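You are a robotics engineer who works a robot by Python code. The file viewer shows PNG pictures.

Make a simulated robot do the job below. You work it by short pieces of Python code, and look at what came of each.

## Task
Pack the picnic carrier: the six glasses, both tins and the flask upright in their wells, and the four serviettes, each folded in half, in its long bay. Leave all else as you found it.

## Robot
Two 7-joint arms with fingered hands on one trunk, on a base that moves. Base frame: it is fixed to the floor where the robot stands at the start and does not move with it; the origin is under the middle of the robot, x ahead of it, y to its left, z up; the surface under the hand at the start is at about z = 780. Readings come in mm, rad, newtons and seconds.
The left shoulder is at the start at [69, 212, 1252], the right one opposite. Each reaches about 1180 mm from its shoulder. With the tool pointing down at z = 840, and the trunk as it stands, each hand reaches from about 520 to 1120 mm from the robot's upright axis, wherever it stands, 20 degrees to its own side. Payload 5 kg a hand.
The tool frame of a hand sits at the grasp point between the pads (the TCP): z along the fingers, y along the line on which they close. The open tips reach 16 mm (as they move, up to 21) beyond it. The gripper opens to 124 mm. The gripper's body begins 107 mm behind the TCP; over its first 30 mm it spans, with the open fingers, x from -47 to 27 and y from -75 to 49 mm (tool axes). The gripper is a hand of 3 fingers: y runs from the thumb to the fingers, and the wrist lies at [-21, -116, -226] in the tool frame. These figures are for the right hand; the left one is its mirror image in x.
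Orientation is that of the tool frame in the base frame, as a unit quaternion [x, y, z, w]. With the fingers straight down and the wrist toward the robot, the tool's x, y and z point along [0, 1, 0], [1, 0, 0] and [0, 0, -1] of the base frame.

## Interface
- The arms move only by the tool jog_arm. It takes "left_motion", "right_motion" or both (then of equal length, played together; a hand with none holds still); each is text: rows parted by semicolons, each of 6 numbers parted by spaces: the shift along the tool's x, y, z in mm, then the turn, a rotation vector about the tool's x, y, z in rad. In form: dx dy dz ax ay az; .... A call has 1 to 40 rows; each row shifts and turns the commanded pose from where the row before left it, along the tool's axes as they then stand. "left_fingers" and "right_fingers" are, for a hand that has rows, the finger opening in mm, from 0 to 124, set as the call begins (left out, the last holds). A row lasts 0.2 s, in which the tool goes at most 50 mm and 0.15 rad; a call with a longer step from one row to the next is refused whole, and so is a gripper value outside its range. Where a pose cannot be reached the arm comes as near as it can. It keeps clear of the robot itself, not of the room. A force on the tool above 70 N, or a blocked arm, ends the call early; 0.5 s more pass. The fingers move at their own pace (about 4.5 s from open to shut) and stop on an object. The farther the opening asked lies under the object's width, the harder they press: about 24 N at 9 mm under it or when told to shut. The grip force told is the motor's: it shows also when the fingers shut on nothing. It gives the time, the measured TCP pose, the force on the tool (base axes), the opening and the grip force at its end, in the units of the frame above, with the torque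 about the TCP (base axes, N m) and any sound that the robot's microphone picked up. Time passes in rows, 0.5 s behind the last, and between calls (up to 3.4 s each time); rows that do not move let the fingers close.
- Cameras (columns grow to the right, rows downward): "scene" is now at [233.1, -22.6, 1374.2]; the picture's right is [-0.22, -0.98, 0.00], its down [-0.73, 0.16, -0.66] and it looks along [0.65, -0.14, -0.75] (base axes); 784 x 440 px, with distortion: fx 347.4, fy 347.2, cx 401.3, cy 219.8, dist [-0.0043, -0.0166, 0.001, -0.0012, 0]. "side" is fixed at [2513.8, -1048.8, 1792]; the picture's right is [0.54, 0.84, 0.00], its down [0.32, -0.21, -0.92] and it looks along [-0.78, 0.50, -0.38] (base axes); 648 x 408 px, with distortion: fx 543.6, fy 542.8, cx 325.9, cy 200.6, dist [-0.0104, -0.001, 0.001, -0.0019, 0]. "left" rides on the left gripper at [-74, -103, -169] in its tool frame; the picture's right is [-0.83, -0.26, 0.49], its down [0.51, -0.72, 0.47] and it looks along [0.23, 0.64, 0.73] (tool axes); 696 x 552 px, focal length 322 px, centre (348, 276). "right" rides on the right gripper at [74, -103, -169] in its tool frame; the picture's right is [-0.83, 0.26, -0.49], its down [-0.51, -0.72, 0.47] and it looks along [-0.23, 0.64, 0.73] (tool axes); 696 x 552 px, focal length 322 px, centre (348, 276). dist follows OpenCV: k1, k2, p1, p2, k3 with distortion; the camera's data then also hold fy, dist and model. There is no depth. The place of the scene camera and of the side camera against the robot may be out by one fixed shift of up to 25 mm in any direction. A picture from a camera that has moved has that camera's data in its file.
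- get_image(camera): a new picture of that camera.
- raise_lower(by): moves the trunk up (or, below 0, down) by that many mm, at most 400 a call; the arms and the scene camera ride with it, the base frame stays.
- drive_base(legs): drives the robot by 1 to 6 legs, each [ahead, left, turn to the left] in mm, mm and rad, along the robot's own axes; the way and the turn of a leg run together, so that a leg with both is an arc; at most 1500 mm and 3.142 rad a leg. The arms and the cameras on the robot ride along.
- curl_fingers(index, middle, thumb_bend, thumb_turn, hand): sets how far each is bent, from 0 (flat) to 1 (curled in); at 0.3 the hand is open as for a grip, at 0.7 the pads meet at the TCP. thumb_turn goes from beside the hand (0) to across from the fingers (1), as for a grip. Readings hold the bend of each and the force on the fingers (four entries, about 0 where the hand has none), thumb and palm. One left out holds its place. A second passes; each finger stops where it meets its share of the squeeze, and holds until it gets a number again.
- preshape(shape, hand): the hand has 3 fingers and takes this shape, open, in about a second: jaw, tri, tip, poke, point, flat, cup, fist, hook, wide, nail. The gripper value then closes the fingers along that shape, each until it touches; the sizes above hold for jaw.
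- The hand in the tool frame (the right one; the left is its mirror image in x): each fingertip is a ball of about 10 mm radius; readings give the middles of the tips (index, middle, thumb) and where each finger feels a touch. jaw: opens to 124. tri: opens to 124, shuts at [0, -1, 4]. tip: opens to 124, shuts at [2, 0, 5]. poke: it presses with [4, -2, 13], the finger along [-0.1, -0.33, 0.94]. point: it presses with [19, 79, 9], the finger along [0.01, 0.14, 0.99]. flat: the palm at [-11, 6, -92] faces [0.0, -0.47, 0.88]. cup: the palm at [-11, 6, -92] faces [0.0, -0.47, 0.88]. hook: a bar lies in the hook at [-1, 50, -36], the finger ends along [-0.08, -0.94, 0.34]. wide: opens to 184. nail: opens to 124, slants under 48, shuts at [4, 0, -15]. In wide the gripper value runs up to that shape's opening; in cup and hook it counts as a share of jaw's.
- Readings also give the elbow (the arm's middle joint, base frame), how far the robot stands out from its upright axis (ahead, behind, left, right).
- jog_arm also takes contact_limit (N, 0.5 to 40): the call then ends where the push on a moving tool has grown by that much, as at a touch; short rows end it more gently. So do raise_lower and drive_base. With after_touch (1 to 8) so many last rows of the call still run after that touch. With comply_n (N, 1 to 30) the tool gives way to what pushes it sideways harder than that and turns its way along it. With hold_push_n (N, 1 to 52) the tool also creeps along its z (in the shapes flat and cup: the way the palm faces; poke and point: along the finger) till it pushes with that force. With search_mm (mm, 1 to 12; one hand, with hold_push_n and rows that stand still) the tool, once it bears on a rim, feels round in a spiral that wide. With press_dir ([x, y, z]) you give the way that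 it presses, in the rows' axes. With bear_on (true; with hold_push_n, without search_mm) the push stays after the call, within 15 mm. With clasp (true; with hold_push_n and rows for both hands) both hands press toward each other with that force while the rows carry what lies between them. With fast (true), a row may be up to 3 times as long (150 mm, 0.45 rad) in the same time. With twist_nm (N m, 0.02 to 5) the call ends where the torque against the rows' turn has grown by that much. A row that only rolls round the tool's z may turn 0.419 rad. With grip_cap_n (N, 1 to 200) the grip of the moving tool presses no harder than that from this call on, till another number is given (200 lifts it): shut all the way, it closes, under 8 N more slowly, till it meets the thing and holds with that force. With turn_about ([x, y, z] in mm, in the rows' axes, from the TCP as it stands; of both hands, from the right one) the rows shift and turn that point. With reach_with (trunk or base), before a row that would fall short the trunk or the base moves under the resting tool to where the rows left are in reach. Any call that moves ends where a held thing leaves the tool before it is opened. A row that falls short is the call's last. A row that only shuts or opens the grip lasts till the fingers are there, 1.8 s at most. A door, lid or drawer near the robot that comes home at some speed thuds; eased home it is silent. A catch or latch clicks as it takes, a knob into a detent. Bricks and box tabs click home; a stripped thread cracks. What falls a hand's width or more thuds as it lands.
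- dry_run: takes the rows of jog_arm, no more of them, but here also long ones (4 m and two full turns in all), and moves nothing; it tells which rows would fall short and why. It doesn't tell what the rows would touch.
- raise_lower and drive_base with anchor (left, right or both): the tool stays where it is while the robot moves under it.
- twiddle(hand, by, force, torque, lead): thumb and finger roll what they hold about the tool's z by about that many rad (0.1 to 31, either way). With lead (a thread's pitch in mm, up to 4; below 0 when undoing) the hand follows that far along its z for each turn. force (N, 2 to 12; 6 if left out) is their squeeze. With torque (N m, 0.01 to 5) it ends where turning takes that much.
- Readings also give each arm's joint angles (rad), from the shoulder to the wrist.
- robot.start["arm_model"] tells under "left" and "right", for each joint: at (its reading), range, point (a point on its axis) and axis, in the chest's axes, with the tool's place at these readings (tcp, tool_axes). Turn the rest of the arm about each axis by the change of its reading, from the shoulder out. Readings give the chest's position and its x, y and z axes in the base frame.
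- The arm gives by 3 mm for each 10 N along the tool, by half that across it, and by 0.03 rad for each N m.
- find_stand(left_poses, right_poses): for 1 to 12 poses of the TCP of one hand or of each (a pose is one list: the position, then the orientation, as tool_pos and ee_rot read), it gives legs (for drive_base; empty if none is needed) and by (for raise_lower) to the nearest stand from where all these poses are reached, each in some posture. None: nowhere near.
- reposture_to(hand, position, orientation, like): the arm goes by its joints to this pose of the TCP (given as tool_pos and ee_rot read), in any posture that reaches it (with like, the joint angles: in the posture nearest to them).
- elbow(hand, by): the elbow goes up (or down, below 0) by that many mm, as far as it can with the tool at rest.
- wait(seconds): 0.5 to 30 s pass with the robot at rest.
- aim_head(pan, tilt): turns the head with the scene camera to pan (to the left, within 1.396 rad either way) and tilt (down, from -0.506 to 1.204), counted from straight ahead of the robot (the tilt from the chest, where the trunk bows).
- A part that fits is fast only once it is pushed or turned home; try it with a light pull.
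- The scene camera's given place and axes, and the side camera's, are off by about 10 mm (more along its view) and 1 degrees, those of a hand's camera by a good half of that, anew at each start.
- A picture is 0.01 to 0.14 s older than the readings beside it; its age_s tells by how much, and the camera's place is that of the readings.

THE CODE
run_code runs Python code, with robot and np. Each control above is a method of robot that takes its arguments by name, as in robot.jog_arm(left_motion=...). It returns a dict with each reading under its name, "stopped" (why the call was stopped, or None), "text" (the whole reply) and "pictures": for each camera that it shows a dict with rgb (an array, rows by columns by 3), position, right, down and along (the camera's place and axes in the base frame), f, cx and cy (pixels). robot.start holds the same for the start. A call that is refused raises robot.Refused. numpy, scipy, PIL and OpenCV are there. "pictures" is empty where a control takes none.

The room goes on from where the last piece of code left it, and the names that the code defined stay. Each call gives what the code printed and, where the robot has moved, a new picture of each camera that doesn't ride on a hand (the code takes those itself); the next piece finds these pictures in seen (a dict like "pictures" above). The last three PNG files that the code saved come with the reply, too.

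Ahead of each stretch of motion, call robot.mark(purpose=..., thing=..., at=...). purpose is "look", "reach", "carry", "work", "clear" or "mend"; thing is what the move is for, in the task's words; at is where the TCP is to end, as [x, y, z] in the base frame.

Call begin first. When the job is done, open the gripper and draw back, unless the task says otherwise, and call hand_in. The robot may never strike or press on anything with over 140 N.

Request:
begin()

```text
The code runs in /workdir/runs/start0.
clock: 0.0
left_tool_pos: [509.2, 321.2, 966.5]
left_ee_rot: [0.705, 0.71, -0.004, -0.001]
left_contact_force: [0.0, 0.0, 0.0]
left_ft_torque: [0.0, 0.0, 0.0]
left_finger_gap: 123.6
left_grip_force: 0.1
left_shape: jaw
left_bend: [0.3, 0.3, 0.3, 0.97]
left_finger forces: [0.0, 0.0, 0.0, 0.0, 0.1, 0.0]
left_fingertips: [[-8.5, 71.5, 3.7], [16.0, 71.0, 5.5], [0.1, -72.1, 2.1]]
left_joint angles: [0.499, 0.771, 0.131, 2.51, 0.717, -1.768, 0.552]
left_elbow: [119.2, 549.1, 914.0]
right_tool_pos: [690.9, -108.8, 1041.4]
right_ee_rot: [0.709, 0.705, -0.003, -0.001]
right_contact_force: [0.0, 0.0, 0.0]
right_ft_torque: [0.0, 0.0, 0.0]
right_finger_gap: 123.6
right_grip_force: 0.0
right_shape: jaw
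right_bend: [0.3, 0.3, 0.3, 0.97]
right_finger forces: [0.0, 0.1, 0.0, 0.0, 0.1, 0.1]
right_fingertips: [[9.3, 71.2, 4.1], [-16.0, 72.1, 5.0], [-0.3, -71.7, 1.3]]
right_joint angles: [1.244, 0.445, -0.546, 2.119, 0.494, -1.967, 0.745]
right_elbow: [402.1, -401.1, 964.1]
trunk travel left (down, up): [-445.0, 118.0]
robot x, y, heading: [-0.2, -2.5, 0.001]
stands out: [790.0, 260.0, 640.0, 490.0]
chest position: [51.1, -0.1, 1260.6]
chest axes: [[0.8979, 0.0, -0.4402], [0.0, 1.0, 0.0], [0.4402, 0.0, 0.8979]]
head pan, tilt: [-0.218, 0.848]
at 0 s; pictures: scene, side
```

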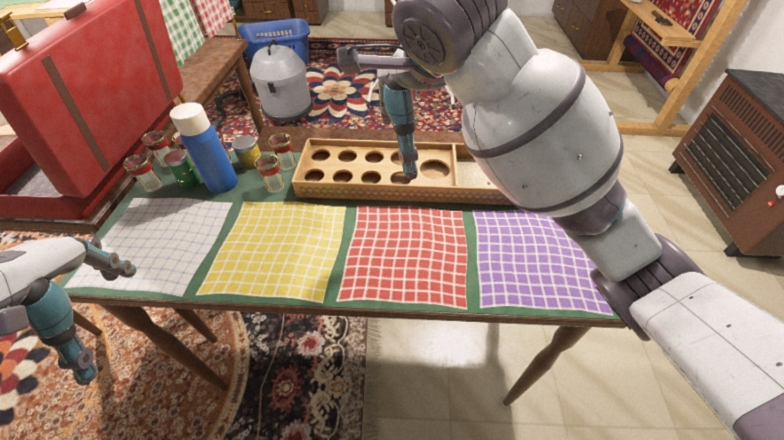

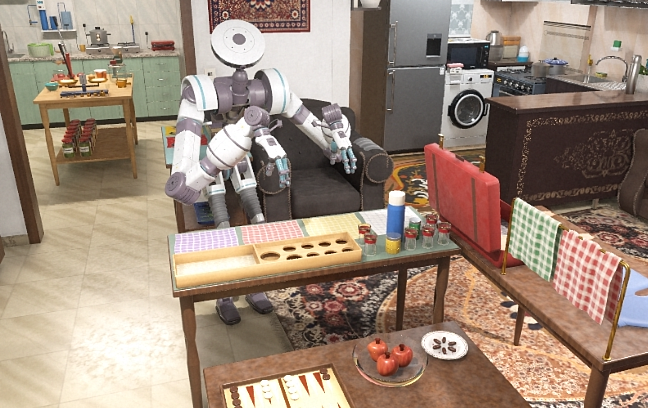

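```python
from PIL import Image
import numpy as np, cv2
print(robot.start.keys())
print(robot.start['text'] if 'text' in robot.start else '')
P={}
for c in ['scene','side','left','right']:
    r=robot.get_image(camera=c)
    print(r.keys()); 
    p=r['pictures'][c]; P[c]=p
    print(c,{k:(v if k!='rgb' else v.shape) for k,v in p.items()})
def save(p,name,scale=2,crop=None):
    im=Image.fromarray(p['rgb'] if isinstance(p,dict) else p)
    if crop: im=im.crop(crop)
    im=im.resize((int(im.width*scale),int(im.height*scale)),Image.LANCZOS); im.save(name)
save(P['scene'],'a.png',2)
save(P['left'],'b.png',1.5)
save(P['right'],'c.png',1.5)
print(robot.start['arm_model'])
```

```text
dict_keys(['stopped', 'text', 'clock', 'left_tool_pos', 'left_ee_rot', 'left_contact_force', 'left_ft_torque', 'left_finger_gap', 'left_grip_force', 'left_shape', 'left_bend', 'left_finger forces', 'left_fingertips', 'left_joint angles', 'left_elbow', 'right_tool_pos', 'right_ee_rot', 'right_contact_force', 'right_ft_torque', 'right_finger_gap', 'right_grip_force', 'right_shape', 'right_bend', 'right_finger forces', 'right_fingertips', 'right_joint angles', 'right_elbow', 'trunk travel left (down, up)', 'robot x, y, heading', 'stands out', 'chest position', 'chest axes', 'head pan, tilt', 'pictures', 'arm_model'])
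clock: 0.0
left_tool_pos: [509.2, 321.2, 966.5]
left_ee_rot: [0.705, 0.71, -0.004, -0.001]
left_contact_force: [0.0, 0.0, 0.0]
left_ft_torque: [0.0, 0.0, 0.0]
left_finger_gap: 123.6
left_grip_force: 0.1
left_shape: jaw
left_bend: [0.3, 0.3, 0.3, 0.97]
left_finger forces: [0.0, 0.0, 0.0, 0.0, 0.1, 0.0]
left_fingertips: [[-8.5, 71.5, 3.7], [16.0, 71.0, 5.5], [0.1, -72.1, 2.1]]
left_joint angles: [0.499, 0.771, 0.131, 2.51, 0.717, -1.768, 0.552]
left_elbow: [119.2, 549.1, 914.0]
right_tool_pos: [690.9, -108.8, 1041.4]
right_ee_rot: [0.709, 0.705, -0.003, -0.001]
right_contact_force: [0.0, 0.0, 0.0]
right_ft_torque: [0.0, 0.0, 0.0]
right_finger_gap: 123.6
right_grip_force: 0.0
right_shape: jaw
right_bend: [0.3, 0.3, 0.3, 0.97]
right_finger forces: [0.0, 0.1, 0.0, 0.0, 0.1, 0.1]
right_fingertips: [[9.3, 71.2, 4.1], [-16.0, 72.1, 5.0], [-0.3, -71.7, 1.3]]
right_joint angles: [1.244, 0.445, -0.546, 2.119, 0.494, -1.967, 0.745]
right_elbow: [402.1, -401.1, 964.1]
trunk travel left (down, up): [-445.0, 118.0]
robot x, y, heading: [-0.2, -2.5, 0.001]
stands out: [790.0, 260.0, 640.0, 490.0]
chest position: [51.1, -0.1, 1260.6]
chest axes: [[0.8979, 0.0, -0.4402], [0.0, 1.0, 0.0], [0.4402, 0.0, 0.8979]]
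head pan, tilt: [-0.218, 0.848]
dict_keys(['stopped', 'text', 'taken', 'pictures'])
scene {'position': array([ 233.1,  -22.6, 1374.2]), 'right': array([-0.2159, -0.9764,  0.    ]), 'down': array([-0.7326,  0.162 , -0.6611]), 'along': array([ 0.6455, -0.1427, -0.7503]), 'f': 347.4, 'cx': 401.3, 'cy': 219.8, 'fy': 347.2, 'dist': array([-0.0043, -0.0166,  0.001 , -0.0012,  0.    ]), 'model': 'radial', 'age_s': 0.036, 'rgb': (440, 784, 3)}
dict_keys(['stopped', 'text', 'taken', 'pictures'])
side {'position': array([ 2513.8, -1048.8,  1792. ]), 'right': array([0.5398, 0.8418, 0.    ]), 'down': array([ 0.322 , -0.2065, -0.9239]), 'along': array([-0.7777,  0.4988, -0.3826]), 'f': 543.6, 'cx': 325.9, 'cy': 200.6, 'fy': 542.8, 'dist': array([-0.0104, -0.001 ,  0.001 , -0.0019,  0.    ]), 'model': 'radial', 'age_s': 0.042, 'rgb': (408, 648, 3)}
dict_keys(['stopped', 'text', 'taken', 'pictures'])
left {'position': array([ 406.9,  246.5, 1135.7]), 'right': array([-0.2599, -0.8329, -0.4885]), 'down': array([-0.729 ,  0.501 , -0.4664]), 'along': array([ 0.6333,  0.2349, -0.7373]), 'f': 321.9, 'cx': 348.0, 'cy': 276.0, 'age_s': 0.031, 'rgb': (552, 696, 3)}
dict_keys(['stopped', 'text', 'taken', 'pictures'])
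right {'position': array([ 589.1,  -34.7, 1211.3]), 'right': array([ 0.2596, -0.8315,  0.491 ]), 'down': array([-0.7275, -0.5028, -0.4667]), 'along': array([ 0.635 , -0.236 , -0.7356]), 'f': 321.9, 'cx': 348.0, 'cy': 276.0, 'age_s': 0.044, 'rgb': (552, 696, 3)}
{'left': {'at': [0.49829, 0.77178, 0.13142, 2.50943, 0.71663, -1.76802, 0.551], 'range': [[-1.15192, 2.96706], [-0.40143, 2.56563], [-2.56563, 2.56563], [0.03491, 2.51327], [-2.86234, 2.86234], [-2.00713, 2.00713], [-3.00197, 3.00197]], 'point': [[20.0, 127.9, 0.0], [20.0, 211.7, 0.0], [69.1, 311.8, -90.3], [213.5, 548.8, -281.2], [274.8, 494.6, -160.5], [338.6, 342.3, 90.3], [387.4, 342.4, 65.1]], 'axis': [[0.0, -1.0, 0.0], [0.8784, 0.0, 0.4779], [-0.3425, -0.6975, 0.6295], [0.4456, -0.7104, -0.5447], [-0.2124, 0.5072, -0.8352], [-0.2353, -0.8561, -0.4601], [-0.8885, -0.0025, 0.459]], 'slides': [False, False, False, False, False, False, False], 'tcp': [540.8, 321.2, -62.6], 'tool_axes': [[-0.0058, 1.0, -0.0059], [0.9012, 0.0078, 0.4333], [0.4334, -0.0028, -0.9012]]}, 'right': {'at': [1.24407, 0.44523, -0.54716, 2.11866, 0.49375, -1.96681, 0.74578], 'range': [[-1.15192, 2.96706], [-0.40143, 2.56563], [-2.56563, 2.56563], [0.03491, 2.51327], [-2.86234, 2.86234], [-2.00713, 2.00713], [-3.00197, 3.00197]], 'point': [[20.0, -128.0, 0.0], [20.0, -211.7, 0.0], [142.7, -273.6, -41.6], [446.4, -400.9, -112.1], [477.4, -317.0, 3.0], [468.4, -129.3, 237.2], [517.3, -129.5, 212.1]], 'axis': [[0.0, -1.0, 0.0], [-0.3209, 0.0, -0.9471], [0.8547, -0.4307, -0.2896], [-0.1815, -0.7707, 0.6108], [-0.03, 0.6251, 0.7799], [0.306, -0.7371, 0.6025], [0.8895, -0.0042, -0.4569]], 'slides': [False, False, False, False, False, False, False], 'tcp': [670.9, -108.9, 84.7], 'tool_axes': [[0.0054, 1.0, 0.0014], [0.9002, -0.0055, 0.4354], [0.4354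, -0.0011, -0.9002]]}}
at 0 s; pictures: a.png, b.png, c.png
```

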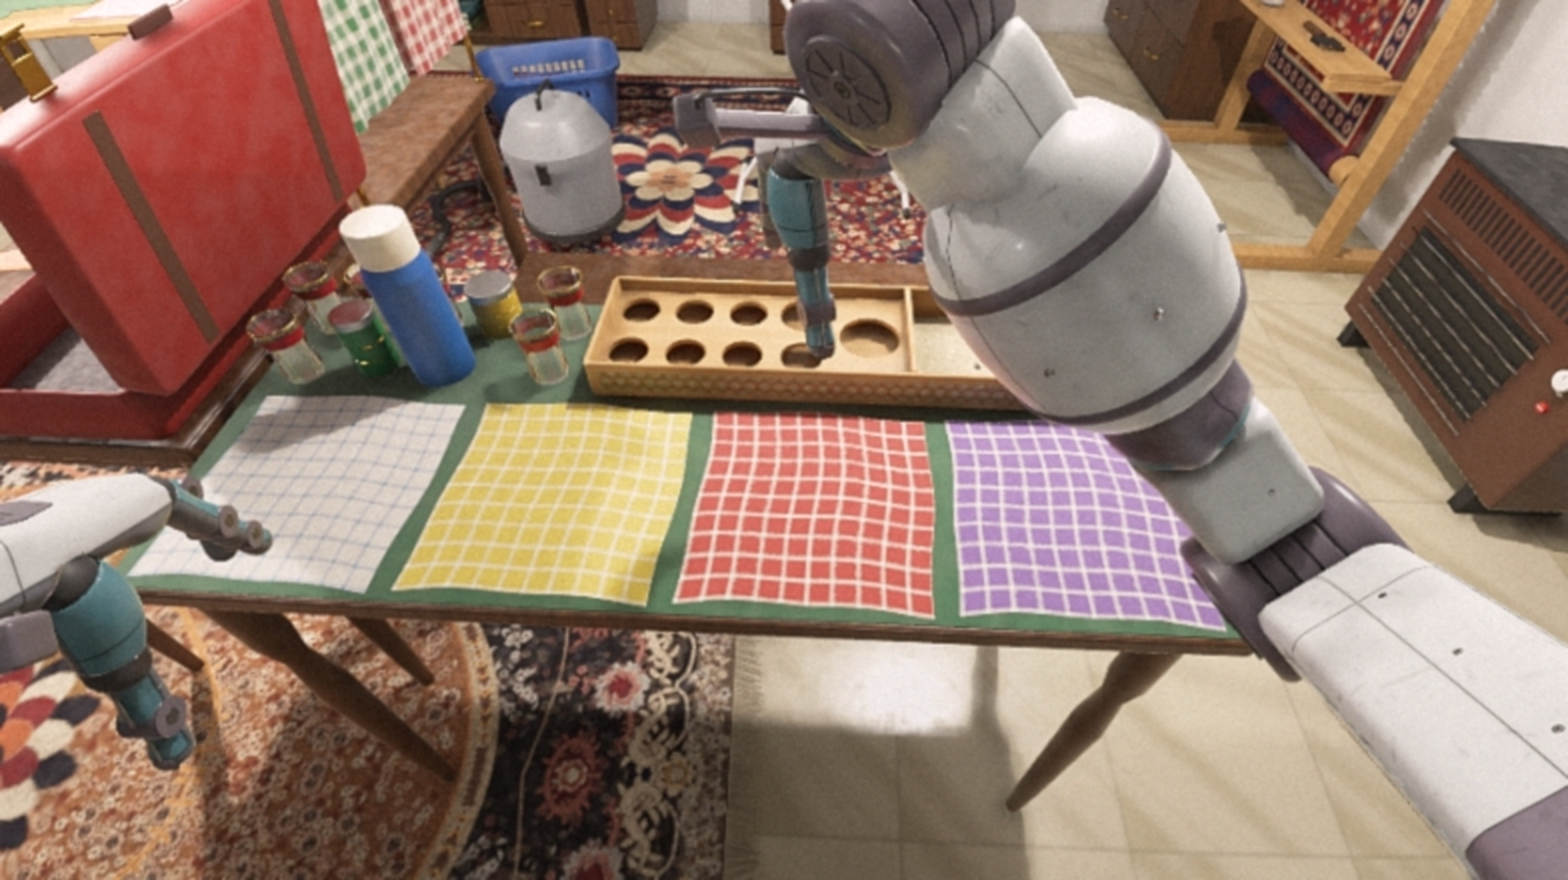

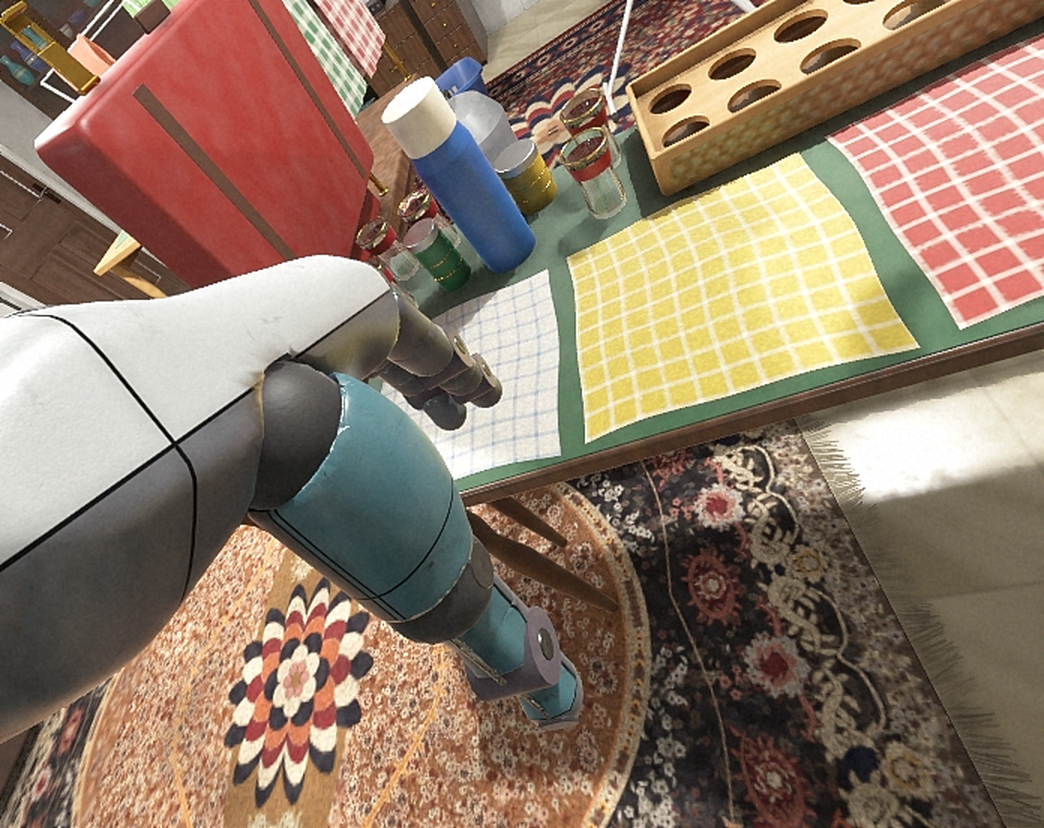

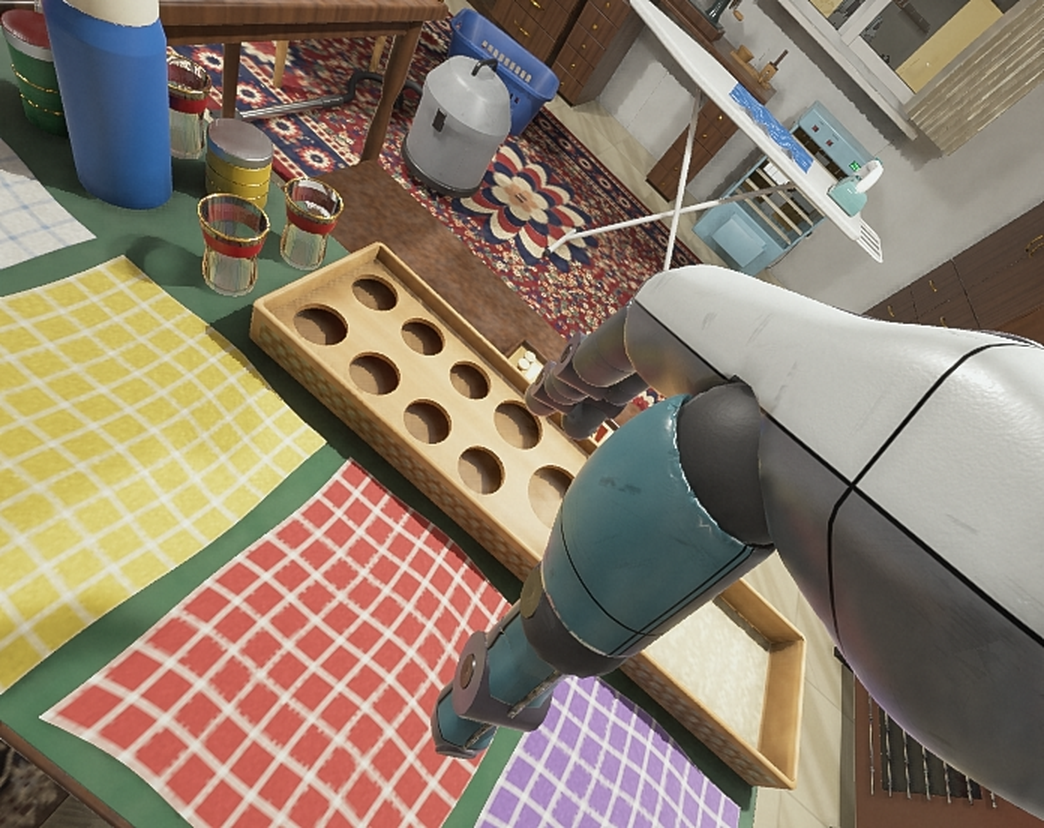

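```python
from scipy.spatial.transform import Rotation as Rot
def ray(p,u,v):
    fx=p['f']; fy=p.get('fy',fx)
    if 'dist' in p and p['dist'] is not None:
        K=np.array([[fx,0,p['cx']],[0,fy,p['cy']],[0,0,1]])
        x,y=cv2.undistortPoints(np.array([[[u,v]]],float),K,np.array(p['dist'],float))[0,0]
    else:
        x=(u-p['cx'])/fx; y=(v-p['cy'])/fy
    d=x*np.array(p['right'])+y*np.array(p['down'])+np.array(p['along'])
    return np.array(p['position'],float), d/np.linalg.norm(d)
def onz(p,u,v,z):
    o,d=ray(p,u,v); return o+d*(z-o[2])/d[2]
def proj(p,X):
    X=np.atleast_2d(np.array(X,float))-np.array(p['position'])
    c=np.stack([X@p['right'],X@p['down'],X@p['along']],1)
    x=c[:,0]/c[:,2]; y=c[:,1]/c[:,2]
    if 'dist' in p and p['dist'] is not None:
        k1,k2,p1,p2,k3=p['dist']; r2=x*x+y*y
        s=1+k1*r2+k2*r2**2+k3*r2**3
        x,y=x*s+2*p1*x*y+p2*(r2+2*x*x), y*s+p1*(r2+2*y*y)+2*p2*x*y
    return np.stack([p['f']*x+p['cx'],p.get('fy',p['f'])*y+p['cy']],1)
def tri(obs):
    A=np.zeros((3,3));b=np.zeros(3)
    for p,u,v in obs:
        o,d=ray(p,u,v); M=np.eye(3)-np.outer(d,d); A+=M; b+=M@o
    X=np.linalg.solve(A,b)
    return X,[np.round(proj(p,X)[0]-[u,v],1) for p,u,v in obs]
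from PIL import ImageDraw
def zoom(p,name,crop,scale,grid=20,pts=None,polys=None):
    rgb=p['rgb'] if isinstance(p,dict) else p
    im=Image.fromarray(rgb).crop(crop)
    im=im.resize((int(im.width*scale),int(im.height*scale)),Image.BICUBIC)
    d=ImageDraw.Draw(im)
    f=lambda u,v:((u+0.5-crop[0])*scale,(v+0.5-crop[1])*scale)
    if grid:
        for u in range((crop[0]//grid+1)*grid,crop[2],grid):
            x,_=f(u,0); d.line([(x,0),(x,8)],fill=(255,255,0)); d.text((x+2,8),str(u),fill=(255,255,0))
            for v in range((crop[1]//grid+1)*grid,crop[3],grid):
                x,y=f(u,v); d.line([(x-2,y),(x+2,y)],fill=(0,255,255)); d.line([(x,y-2),(x,y+2)],fill=(0,255,255))
        for v in range((crop[1]//grid+1)*grid,crop[3],grid):
            _,y=f(0,v); d.line([(0,y),(8,y)],fill=(255,255,0)); d.text((10,y-5),str(v),fill=(255,255,0))
    if pts is not None:
        for u,v in pts:
            x,y=f(u,v); d.ellipse([x-3,y-3,x+3,y+3],outline=(255,0,255))
    if polys is not None:
        for pl in polys:
            d.line([f(u,v) for u,v in pl],fill=(255,0,255),width=1)
    im.save(name)
P0=dict(P)
zoom(P['side'],'a.png',(160,175,470,305),5)
zoom(P['scene'],'b.png',(110,90,320,210),7)
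zoom(P['right'],'c.png',(0,0,280,220),5)
```

```text
at 0 s; pictures: a.png, b.png, c.png
```

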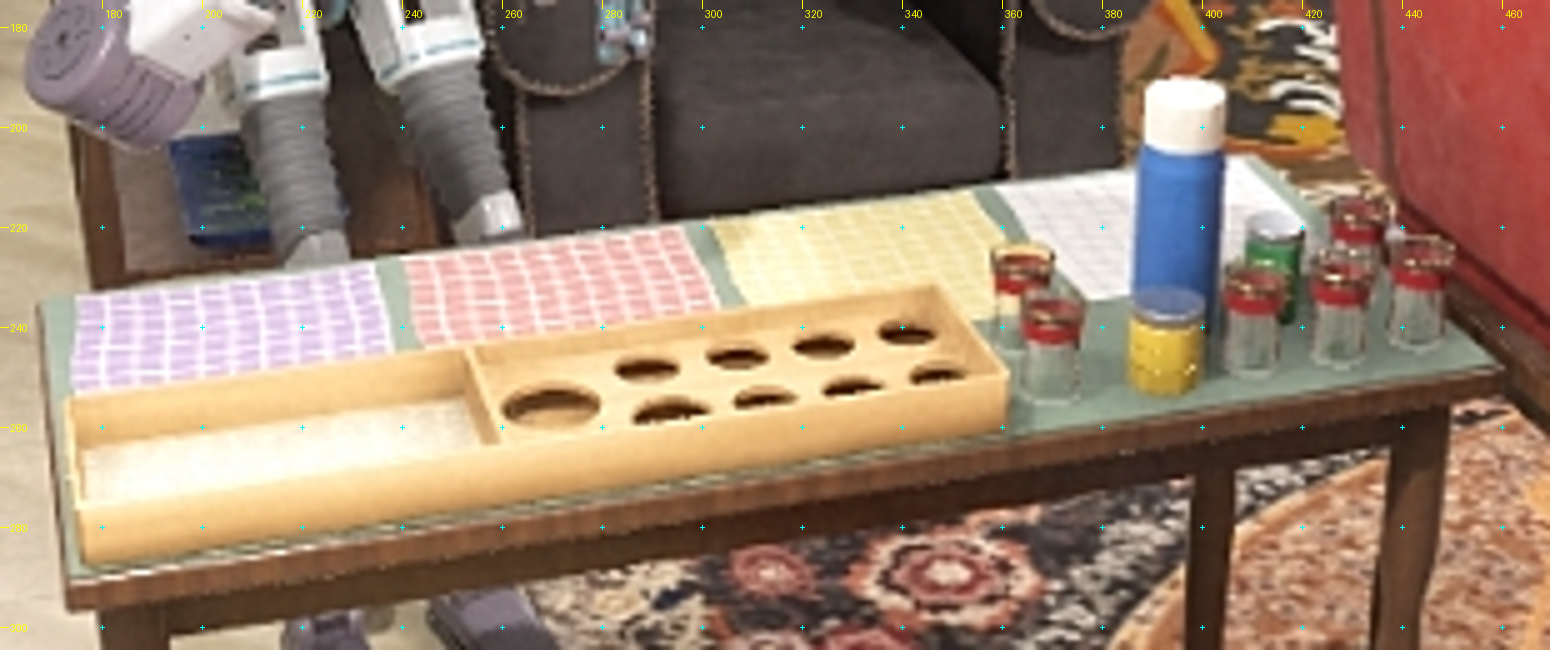

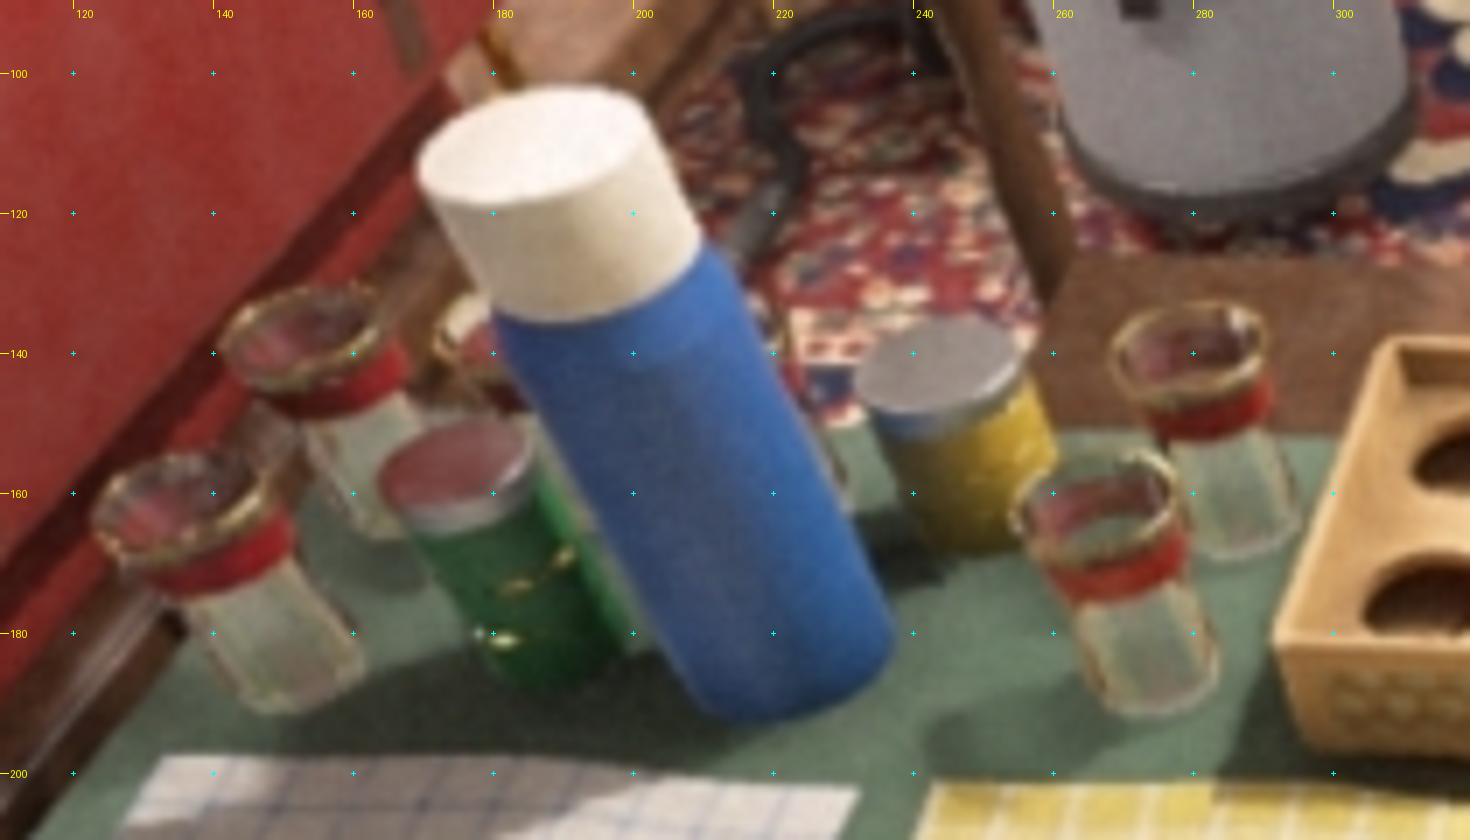

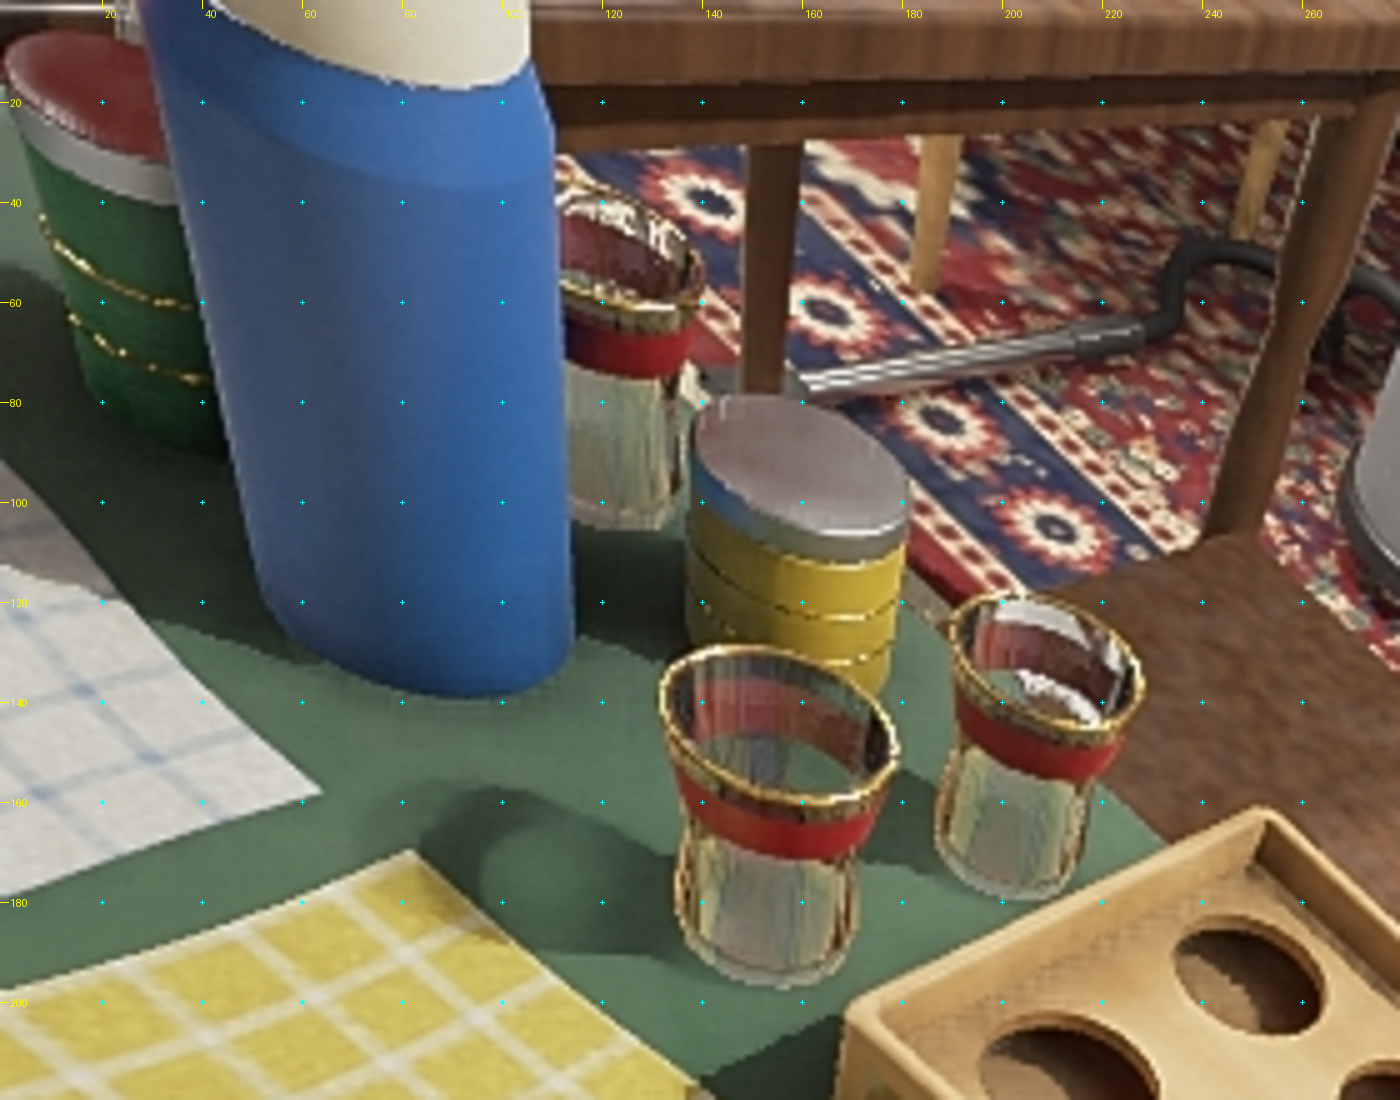

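```python
zoom(P['right'],'a.png',(150,140,420,380),5)
zoom(P['left'],'b.png',(220,0,696,260),3.2)
zoom(P['scene'],'c.png',(280,125,540,225),6)
```

```text
at 0 s; pictures: a.png, b.png, c.png
```

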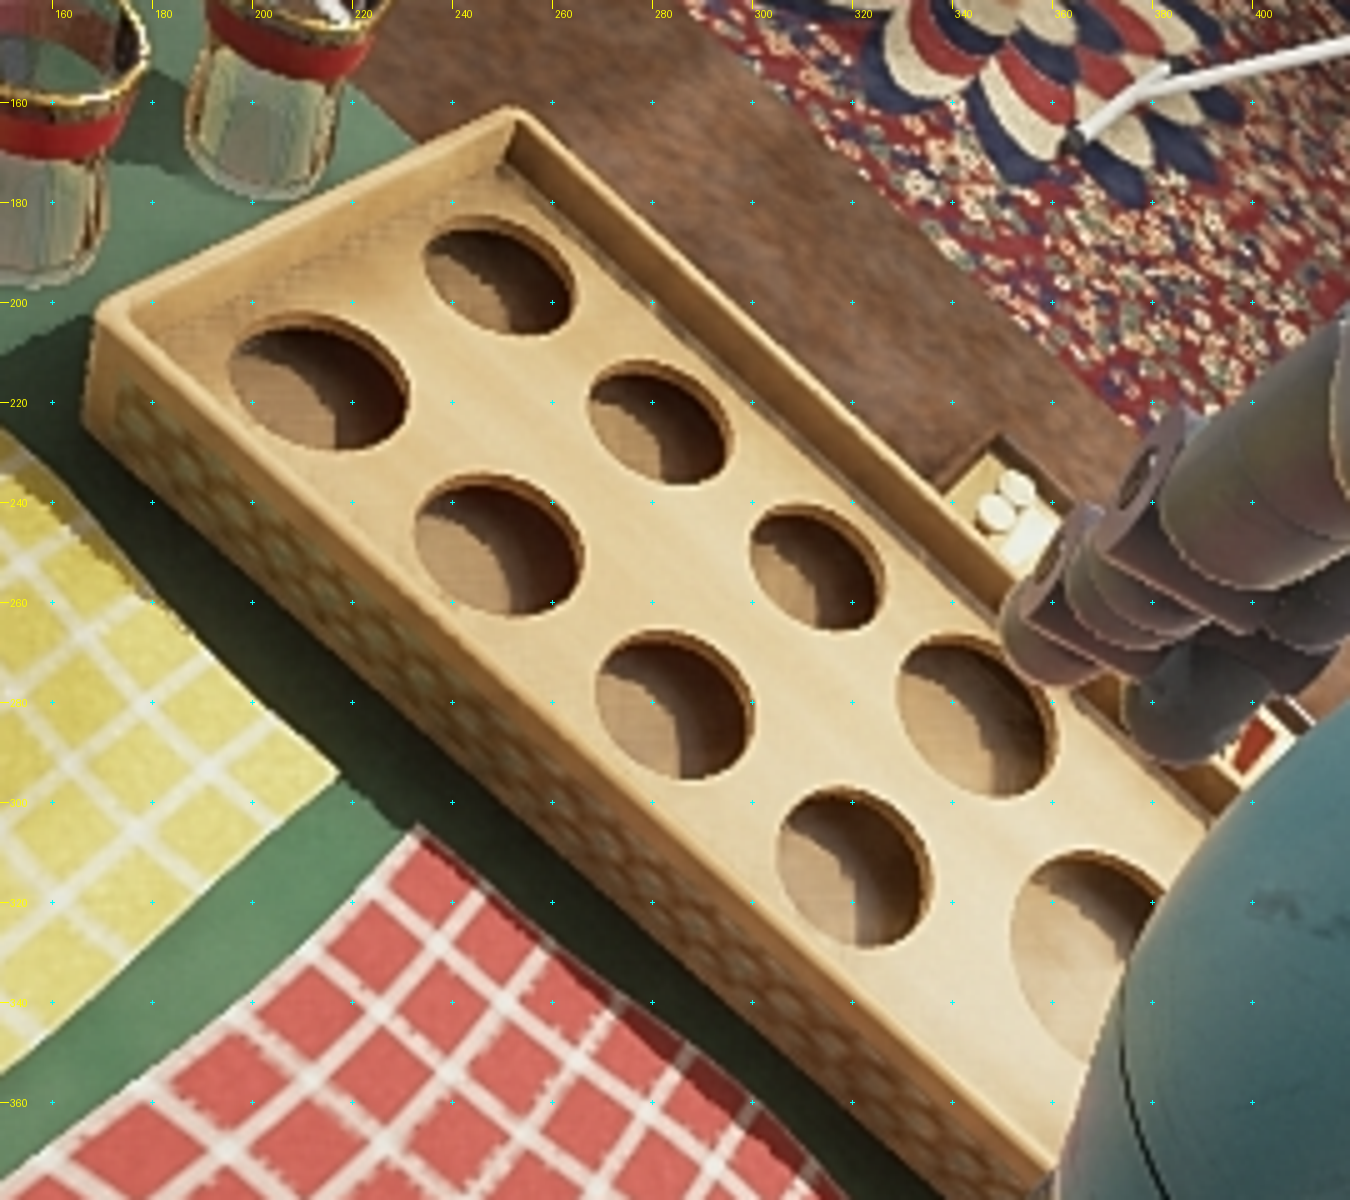

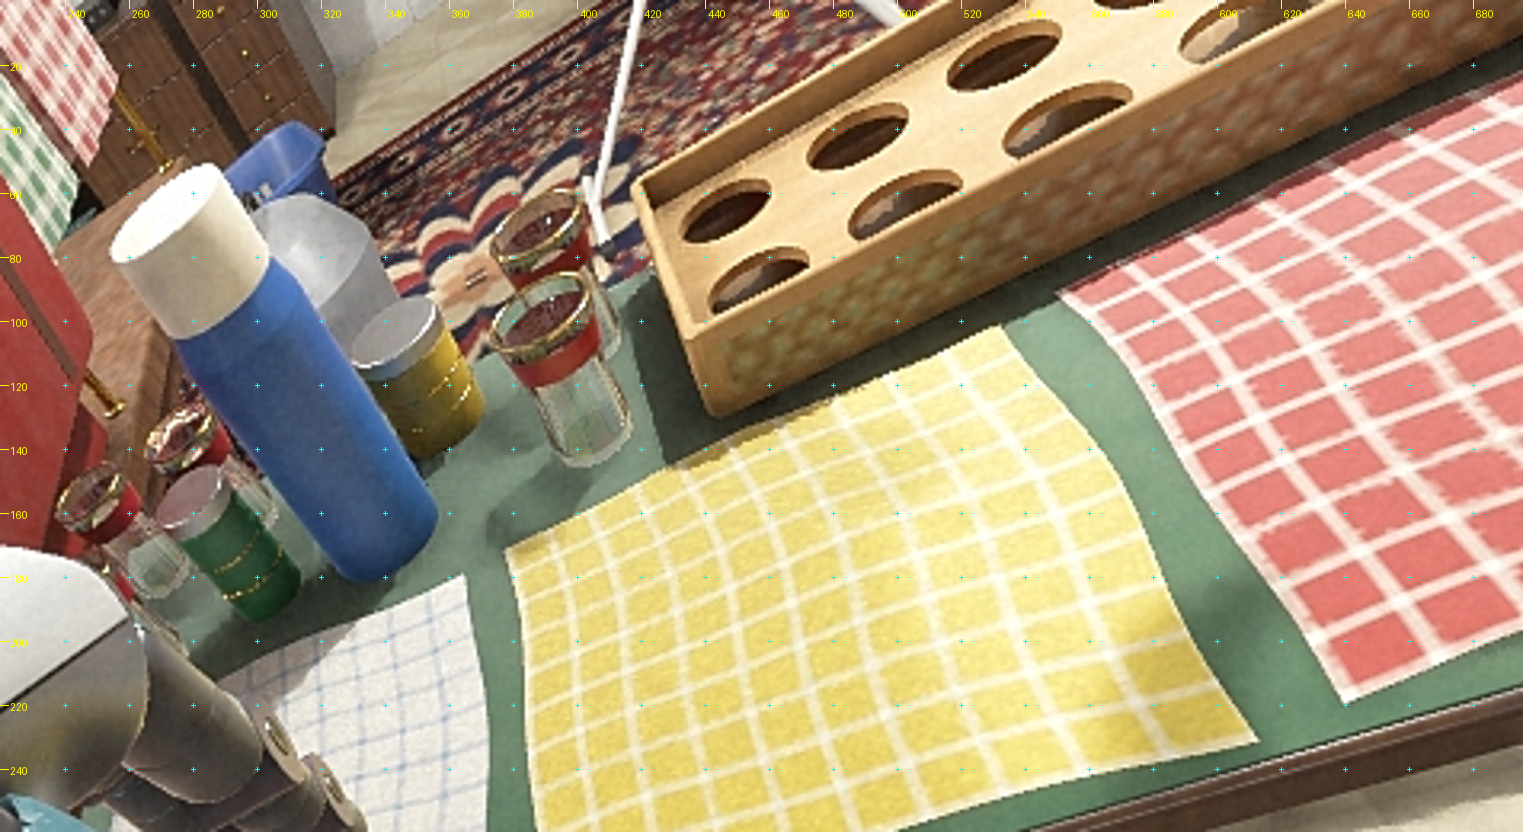

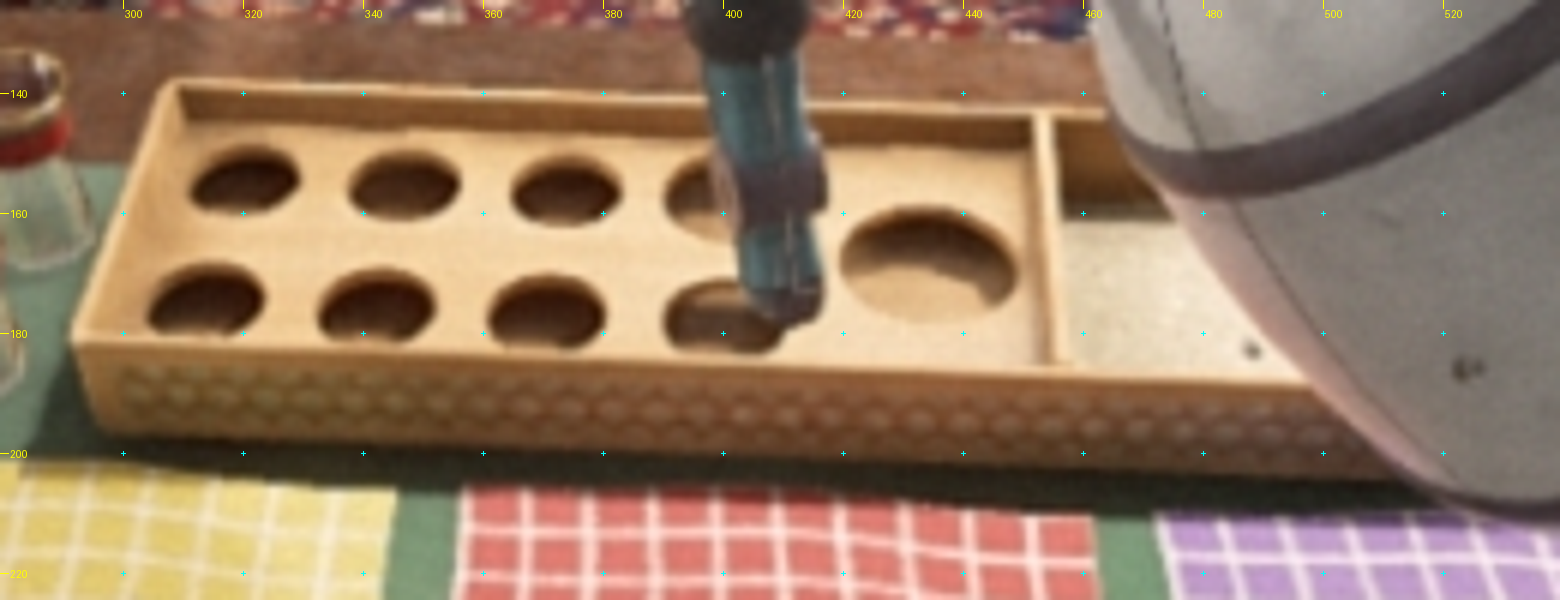

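```python
from scipy.optimize import least_squares
OBS=[]
def add(cam,crop,s,d):
    for k,(x,y) in d.items(): OBS.append((cam,k,crop[0]+x/s-0.5,crop[1]+y/s-0.5))
add('right',(150,140),5,dict(N1=(319.5,381),N2=(500,545.5),N3=(675,705.5),N4=(855.5,867.5),F1=(500,275.5),F2=(660.5,423),F3=(817.5,567),F4=(977.5,715.5),cNL=(103,306),cFL=(513,110),yFR=(340,774),rFL=(418,826)))
add('right',(0,0),5,dict(wFR=(322,793),yFL=(413,850),G1=(779,726),G2=(1047,662),TY=(801,466)))
add('right',(0,0),1.5,dict(rNL=(40,716),cFR=(804,639),cNR=(796,786)))
add('left',(220,0),3.2,dict(N2=(905,205),N3=(1067,120),F1=(726,210),F2=(857,136),F3=(1004,56),cNL=(692,333),cFL=(637,186),yFR=(1000,326),rFL=(1058,292),yFL=(504,551),wFR=(464,573),yNR=(1259,741),rNL=(1345,704),G1=(541,312),G2=(538,225),TY=(393,332),FL=(167,213),TG=(190,497),G5=(92,492),G4=(180,440)))
add('left',(0,0),1.5,dict(wNR=(561,456),yNL=(586,442)))
add('scene',(280,125),6,dict(F1=(245,181),F2=(405,185),F3=(566,190),N1=(206,301),N2=(377,307),N3=(547,313),N4=(726,318),BIG=(929,264),cNL=(75,338),cFL=(172,83),yFR=(397,491),rFL=(463,487),rFR=(1093,516),pFL=(1156,513)))
add('scene',(110,90),7,dict(wFL=(162,757),wFR=(860,790),yFL=(935,783),G1=(1096,504),G2=(1190,352),TY=(942,364),FL=(530,145),TG=(455,467),G6=(182,513),G5=(305,337)))
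add('scene',(0,0),2,dict(wNL=(131,573),wNR=(365,593),yNL=(392,589),yNR=(647,604),rNL=(672,602),rNR=(935,617),pNL=(960,613),pNR=(1229,631)))
add('side',(160,175),5,dict(N1=(906,333),N2=(823,346),N3=(737,357),N4=(647,369),BIG=(551,407),cNL=(935,286),cFL=(1006,370),cNR=(67,400),cFR=(78,507),G1=(1022,253),G2=(1053,298),TY=(1167,300),FL=(1185,90),TG=(1274,222),G3=(1255,273),G4=(1342,260),G5=(1421,246),G6=(1357,208),pNR=(77,296),pNL=(375,263),rNR=(405,259),rNL=(680,226),yNR=(712,221),yNL=(968,192),wNR=(995,186),wNL=(1243,157)))
def corr(p,c):
    q=dict(p); R=Rot.from_rotvec(c[3:]).as_matrix()
    q['position']=np.array(p['position'])+c[:3]
    for k in ['right','down','along']: q[k]=R@np.array(p[k])
    return q
names=sorted({o[1] for o in OBS}); cams=['scene','side','left','right']
X0={}
for n in names:
    ob=[(P0[c],u,v) for c,k,u,v in OBS if k==n]
    X0[n]=tri(ob)[0] if len(ob)>1 else onz(*ob[0],870 if n[0]=='G' else 782)
def res(x):
    C={c:corr(P0[c],x[6*i:6*i+6]) for i,c in enumerate(cams)}
    X={n:x[24+3*i:27+3*i] for i,n in enumerate(names)}
    r=[]
    for c,k,u,v in OBS: r+=list((proj(C[c],X[k])[0]-[u,v])/0.6)
    for i,c in enumerate(cams):
        s=(12,0.017) if i<2 else (5,0.009)
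        r+=list(x[6*i:6*i+3]/s[0])+list(x[6*i+3:6*i+6]/s[1])
    cl=[n for n in names if n[0] in 'wyrp']; zm=np.mean([X[n][2] for n in cl])
    r+=[(X[n][2]-zm)/3 for n in cl]+[(zm-782)/6]
    W=[n for n in names if (n[0] in 'NF' and n!='FL') or n=='BIG']; zm=np.mean([X[n][2] for n in W]); r+=[(X[n][2]-zm)/0.5 for n in W]
    W=[n for n in names if n[0]=='G']; zm=np.mean([X[n][2] for n in W]); r+=[(X[n][2]-zm)/0.5 for n in W]
    W=[n for n in names if n[0]=='c']; zm=np.mean([X[n][2] for n in W]); r+=[(X[n][2]-zm)/0.5 for n in W]
    return np.array(r)
x0=np.concatenate([np.zeros(24)]+[X0[n] for n in names])
s=least_squares(res,x0,loss='soft_l1',x_scale='jac')
np.set_printoptions(precision=3,suppress=True,linewidth=150)
for i,c in enumerate(cams): print(c,s.x[6*i:6*i+6])
XX={n:s.x[24+3*i:27+3*i] for i,n in enumerate(names)}
for n in names: print(n,XX[n].round(1))
CC={c:s.x[6*i:6*i+6] for i,c in enumerate(cams)}
C0={c:corr(P0[c],CC[c]) for c in cams}
r=res(s.x)[:2*len(OBS)].reshape(-1,2)*0.6
print(np.sqrt((r**2).mean()),[(o[0],o[1],rr.round(1)) for o,rr in zip(OBS,r) if np.abs(rr).max()>1])
```

```text
scene [-0.137 13.302  5.796  0.001  0.003 -0.003]
side [ 0.195  8.679 -3.149  0.003 -0.002  0.002]
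left [-3.97  -1.064  0.483 -0.003 -0.006 -0.014]
right [ 3.95  -1.84   1.46  -0.002 -0.009 -0.001]
BIG [ 869.4 -236.8  810. ]
F1 [988.   38.7 810.1]
F2 [969.8 -29.  810.1]
F3 [950.9 -96.6 810. ]
F4 [ 931.  -167.2  810.1]
FL [963.9 288.2 988.3]
G1 [925.6 160.1 859.5]
G2 [1005.5  130.1  859.5]
G3 [1051.8  297.2  859.4]
G4 [1070.1  371.1  859.4]
G5 [1087.3  443.1  859.6]
G6 [991.1 461.6 859.3]
N1 [911.5  59.6 810.1]
N2 [892.9  -8.6 810. ]
N3 [874.1 -76.  810.1]
N4 [ 854.7 -146.6  810.1]
TG [989.4 372.4 862.8]
TY [1034.1  223.3  847.4]
cFL [1037.8   64.8  829. ]
cFR [ 856.9 -593.7  828.9]
cNL [880.2 108.  829. ]
cNR [ 700.8 -553.7  829.1]
pFL [ 740.9 -294.5  778.2]
pNL [ 503.1 -221.1  778.8]
pNR [ 429.9 -460.   778.7]
rFL [816.1 -30.4 777.8]
rFR [ 744.9 -269.8  778.2]
rNL [574.5  42.9 778.5]
rNR [ 504.9 -196.6  778. ]
wFL [964.1 504.1 778.2]
wFR [891.7 260.5 778.6]
wNL [723.5 571.8 778.7]
wNR [649.9 334.1 777. ]
yFL [890.7 235.9 777.3]
yFR [819.1  -4.8 777.6]
yNL [648.2 307.7 778.2]
yNR [577.6  67.3 777.8]
0.2510245331840343 [('side', 'G6', array([-0.1, -1.1])), ('side', 'yNR', array([-1.1,  0.1]))]
at 0 s; pictures: none, as the robot has not moved
```

```python
d=XX['cNL']-XX['cNR']+XX['cFL']-XX['cFR']; TH=np.arctan2(d[1],d[0])-np.pi/2; print(np.degrees(TH))
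RT=Rot.from_euler('z',TH).as_matrix()
def T(X): return np.array(X,float)@RT     # base -> table axes
def B(X): return np.array(X,float)@RT.T   # table axes -> base
for n in names: print(n,T(XX[n]).round(1))
def circ(c,r,n=48):
    t=np.linspace(0,2*np.pi,n+1); return np.stack([c[0]+r*np.cos(t),c[1]+r*np.sin(t),np.full(n+1,c[2])],1)
def dia(cam,crop,s,c,x0,x1,y0,y1):
    q=proj(C0[cam],circ(c,25)); w=np.ptp(q,axis=0)
    return round(50*(x1-x0)/s/w[0],1), round(50*(y1-y0)/s/w[1],1)
for n,e in dict(N1=(228,411,311,451),N2=(414,586,474,617),N3=(594,756,630,781),N4=(776,935,786,949),F1=(423,577,215,336),F2=(586,735,360,486),F3=(749,886,503,631),F4=(895,1060,632,799)).items(): print(n,dia('right',0,5,XX[n],*e))
print('BIG',dia('scene',0,6,XX['BIG'],840,1018,205,323))
print('G1',dia('right',0,5,XX['G1'],658,900,645,808),'G2',dia('right',0,5,XX['G2'],948,1146,590,735),'TY',dia('right',0,5,XX['TY'],695,908,395,537))
print('G1 base',dia('right',0,5,XX['G1']*[1,1,0]+[0,0,790],675,860,0,0),'TG',dia('scene',0,7,XX['TG'],380,533,418,515),'cap',dia('scene',0,7,XX['FL'],418,643,87,206),'fl',dia('right',0,5,XX['FL']*[1,1,0]+[0,0,780],258,575,0,0))
zoom(P0['side'],'a.png',(150,60,648,408),3)
zoom(P0['scene'],'b.png',(0,0,280,320),4)
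zoom(P0['left'],'c.png',(0,0,320,260),4)
```

```text
-15.263711356069123
BIG [901.1   0.4 810. ]
F1 [942.9 297.4 810.1]
F2 [943.3 227.3 810.1]
F3 [942.8 157.1 810. ]
F4 [942.2  83.8 810.1]
FL [854.  531.8 988.3]
G1 [850.8 398.1 859.5]
G2 [935.8 390.2 859.5]
G3 [936.4 563.7 859.4]
G4 [934.7 639.7 859.4]
G5 [932.3 713.7 859.6]
G6 [834.6 706.2 859.3]
N1 [863.6 297.5 810.1]
N2 [863.7 226.8 810. ]
N3 [863.3 156.9 810.1]
N4 [863.2  83.6 810.1]
TG [856.5 619.7 862.8]
TY [938.8 487.7 847.4]
cFL [984.1 335.7 829. ]
cFR [ 983.  -347.1  828.9]
cNL [820.7 335.9 829. ]
cNR [ 821.8 -349.6  829.1]
pFL [792.4 -89.1 778.2]
pNL [543.5 -80.9 778.8]
pNR [ 535.9 -330.6  778.7]
rFL [795.3 185.5 777.8]
rFR [789.6 -64.2 778.2]
rNL [543.  192.7 778.5]
rNR [538.9 -56.7 778. ]
wFL [797.3 740.2 778.2]
wFR [791.7 486.1 778.6]
wNL [547.5 742.1 778.7]
wNR [539.  493.4 777. ]
yFL [797.2 462.  777.3]
yFR [791.4 211.  777.6]
yNL [544.4 467.5 778.2]
yNR [539.5 217.  777.8]
N1 (np.float64(50.6), np.float64(50.7))
N2 (np.float64(50.7), np.float64(50.1))
N3 (np.float64(50.8), np.float64(51.1))
N4 (np.float64(53.2), np.float64(53.2))
F1 (np.float64(50.1), np.float64(50.0))
F2 (np.float64(51.4), np.float64(50.7))
F3 (np.float64(50.0), np.float64(50.0))
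F4 (np.float64(63.7), np.float64(63.2))
BIG (np.float64(74.3), np.float64(75.5))
G1 (np.float64(54.7), np.float64(56.7)) G2 (np.float64(55.2), np.float64(58.0)) TY (np.float64(55.8), np.float64(58.7))
G1 base (np.float64(46.7), np.float64(0.0)) TG (np.float64(48.3), np.float64(52.1)) cap (np.float64(62.9), np.float64(65.3)) fl (np.float64(72.7), np.float64(0.0))
at 0 s; pictures: a.png, b.png, c.png
```

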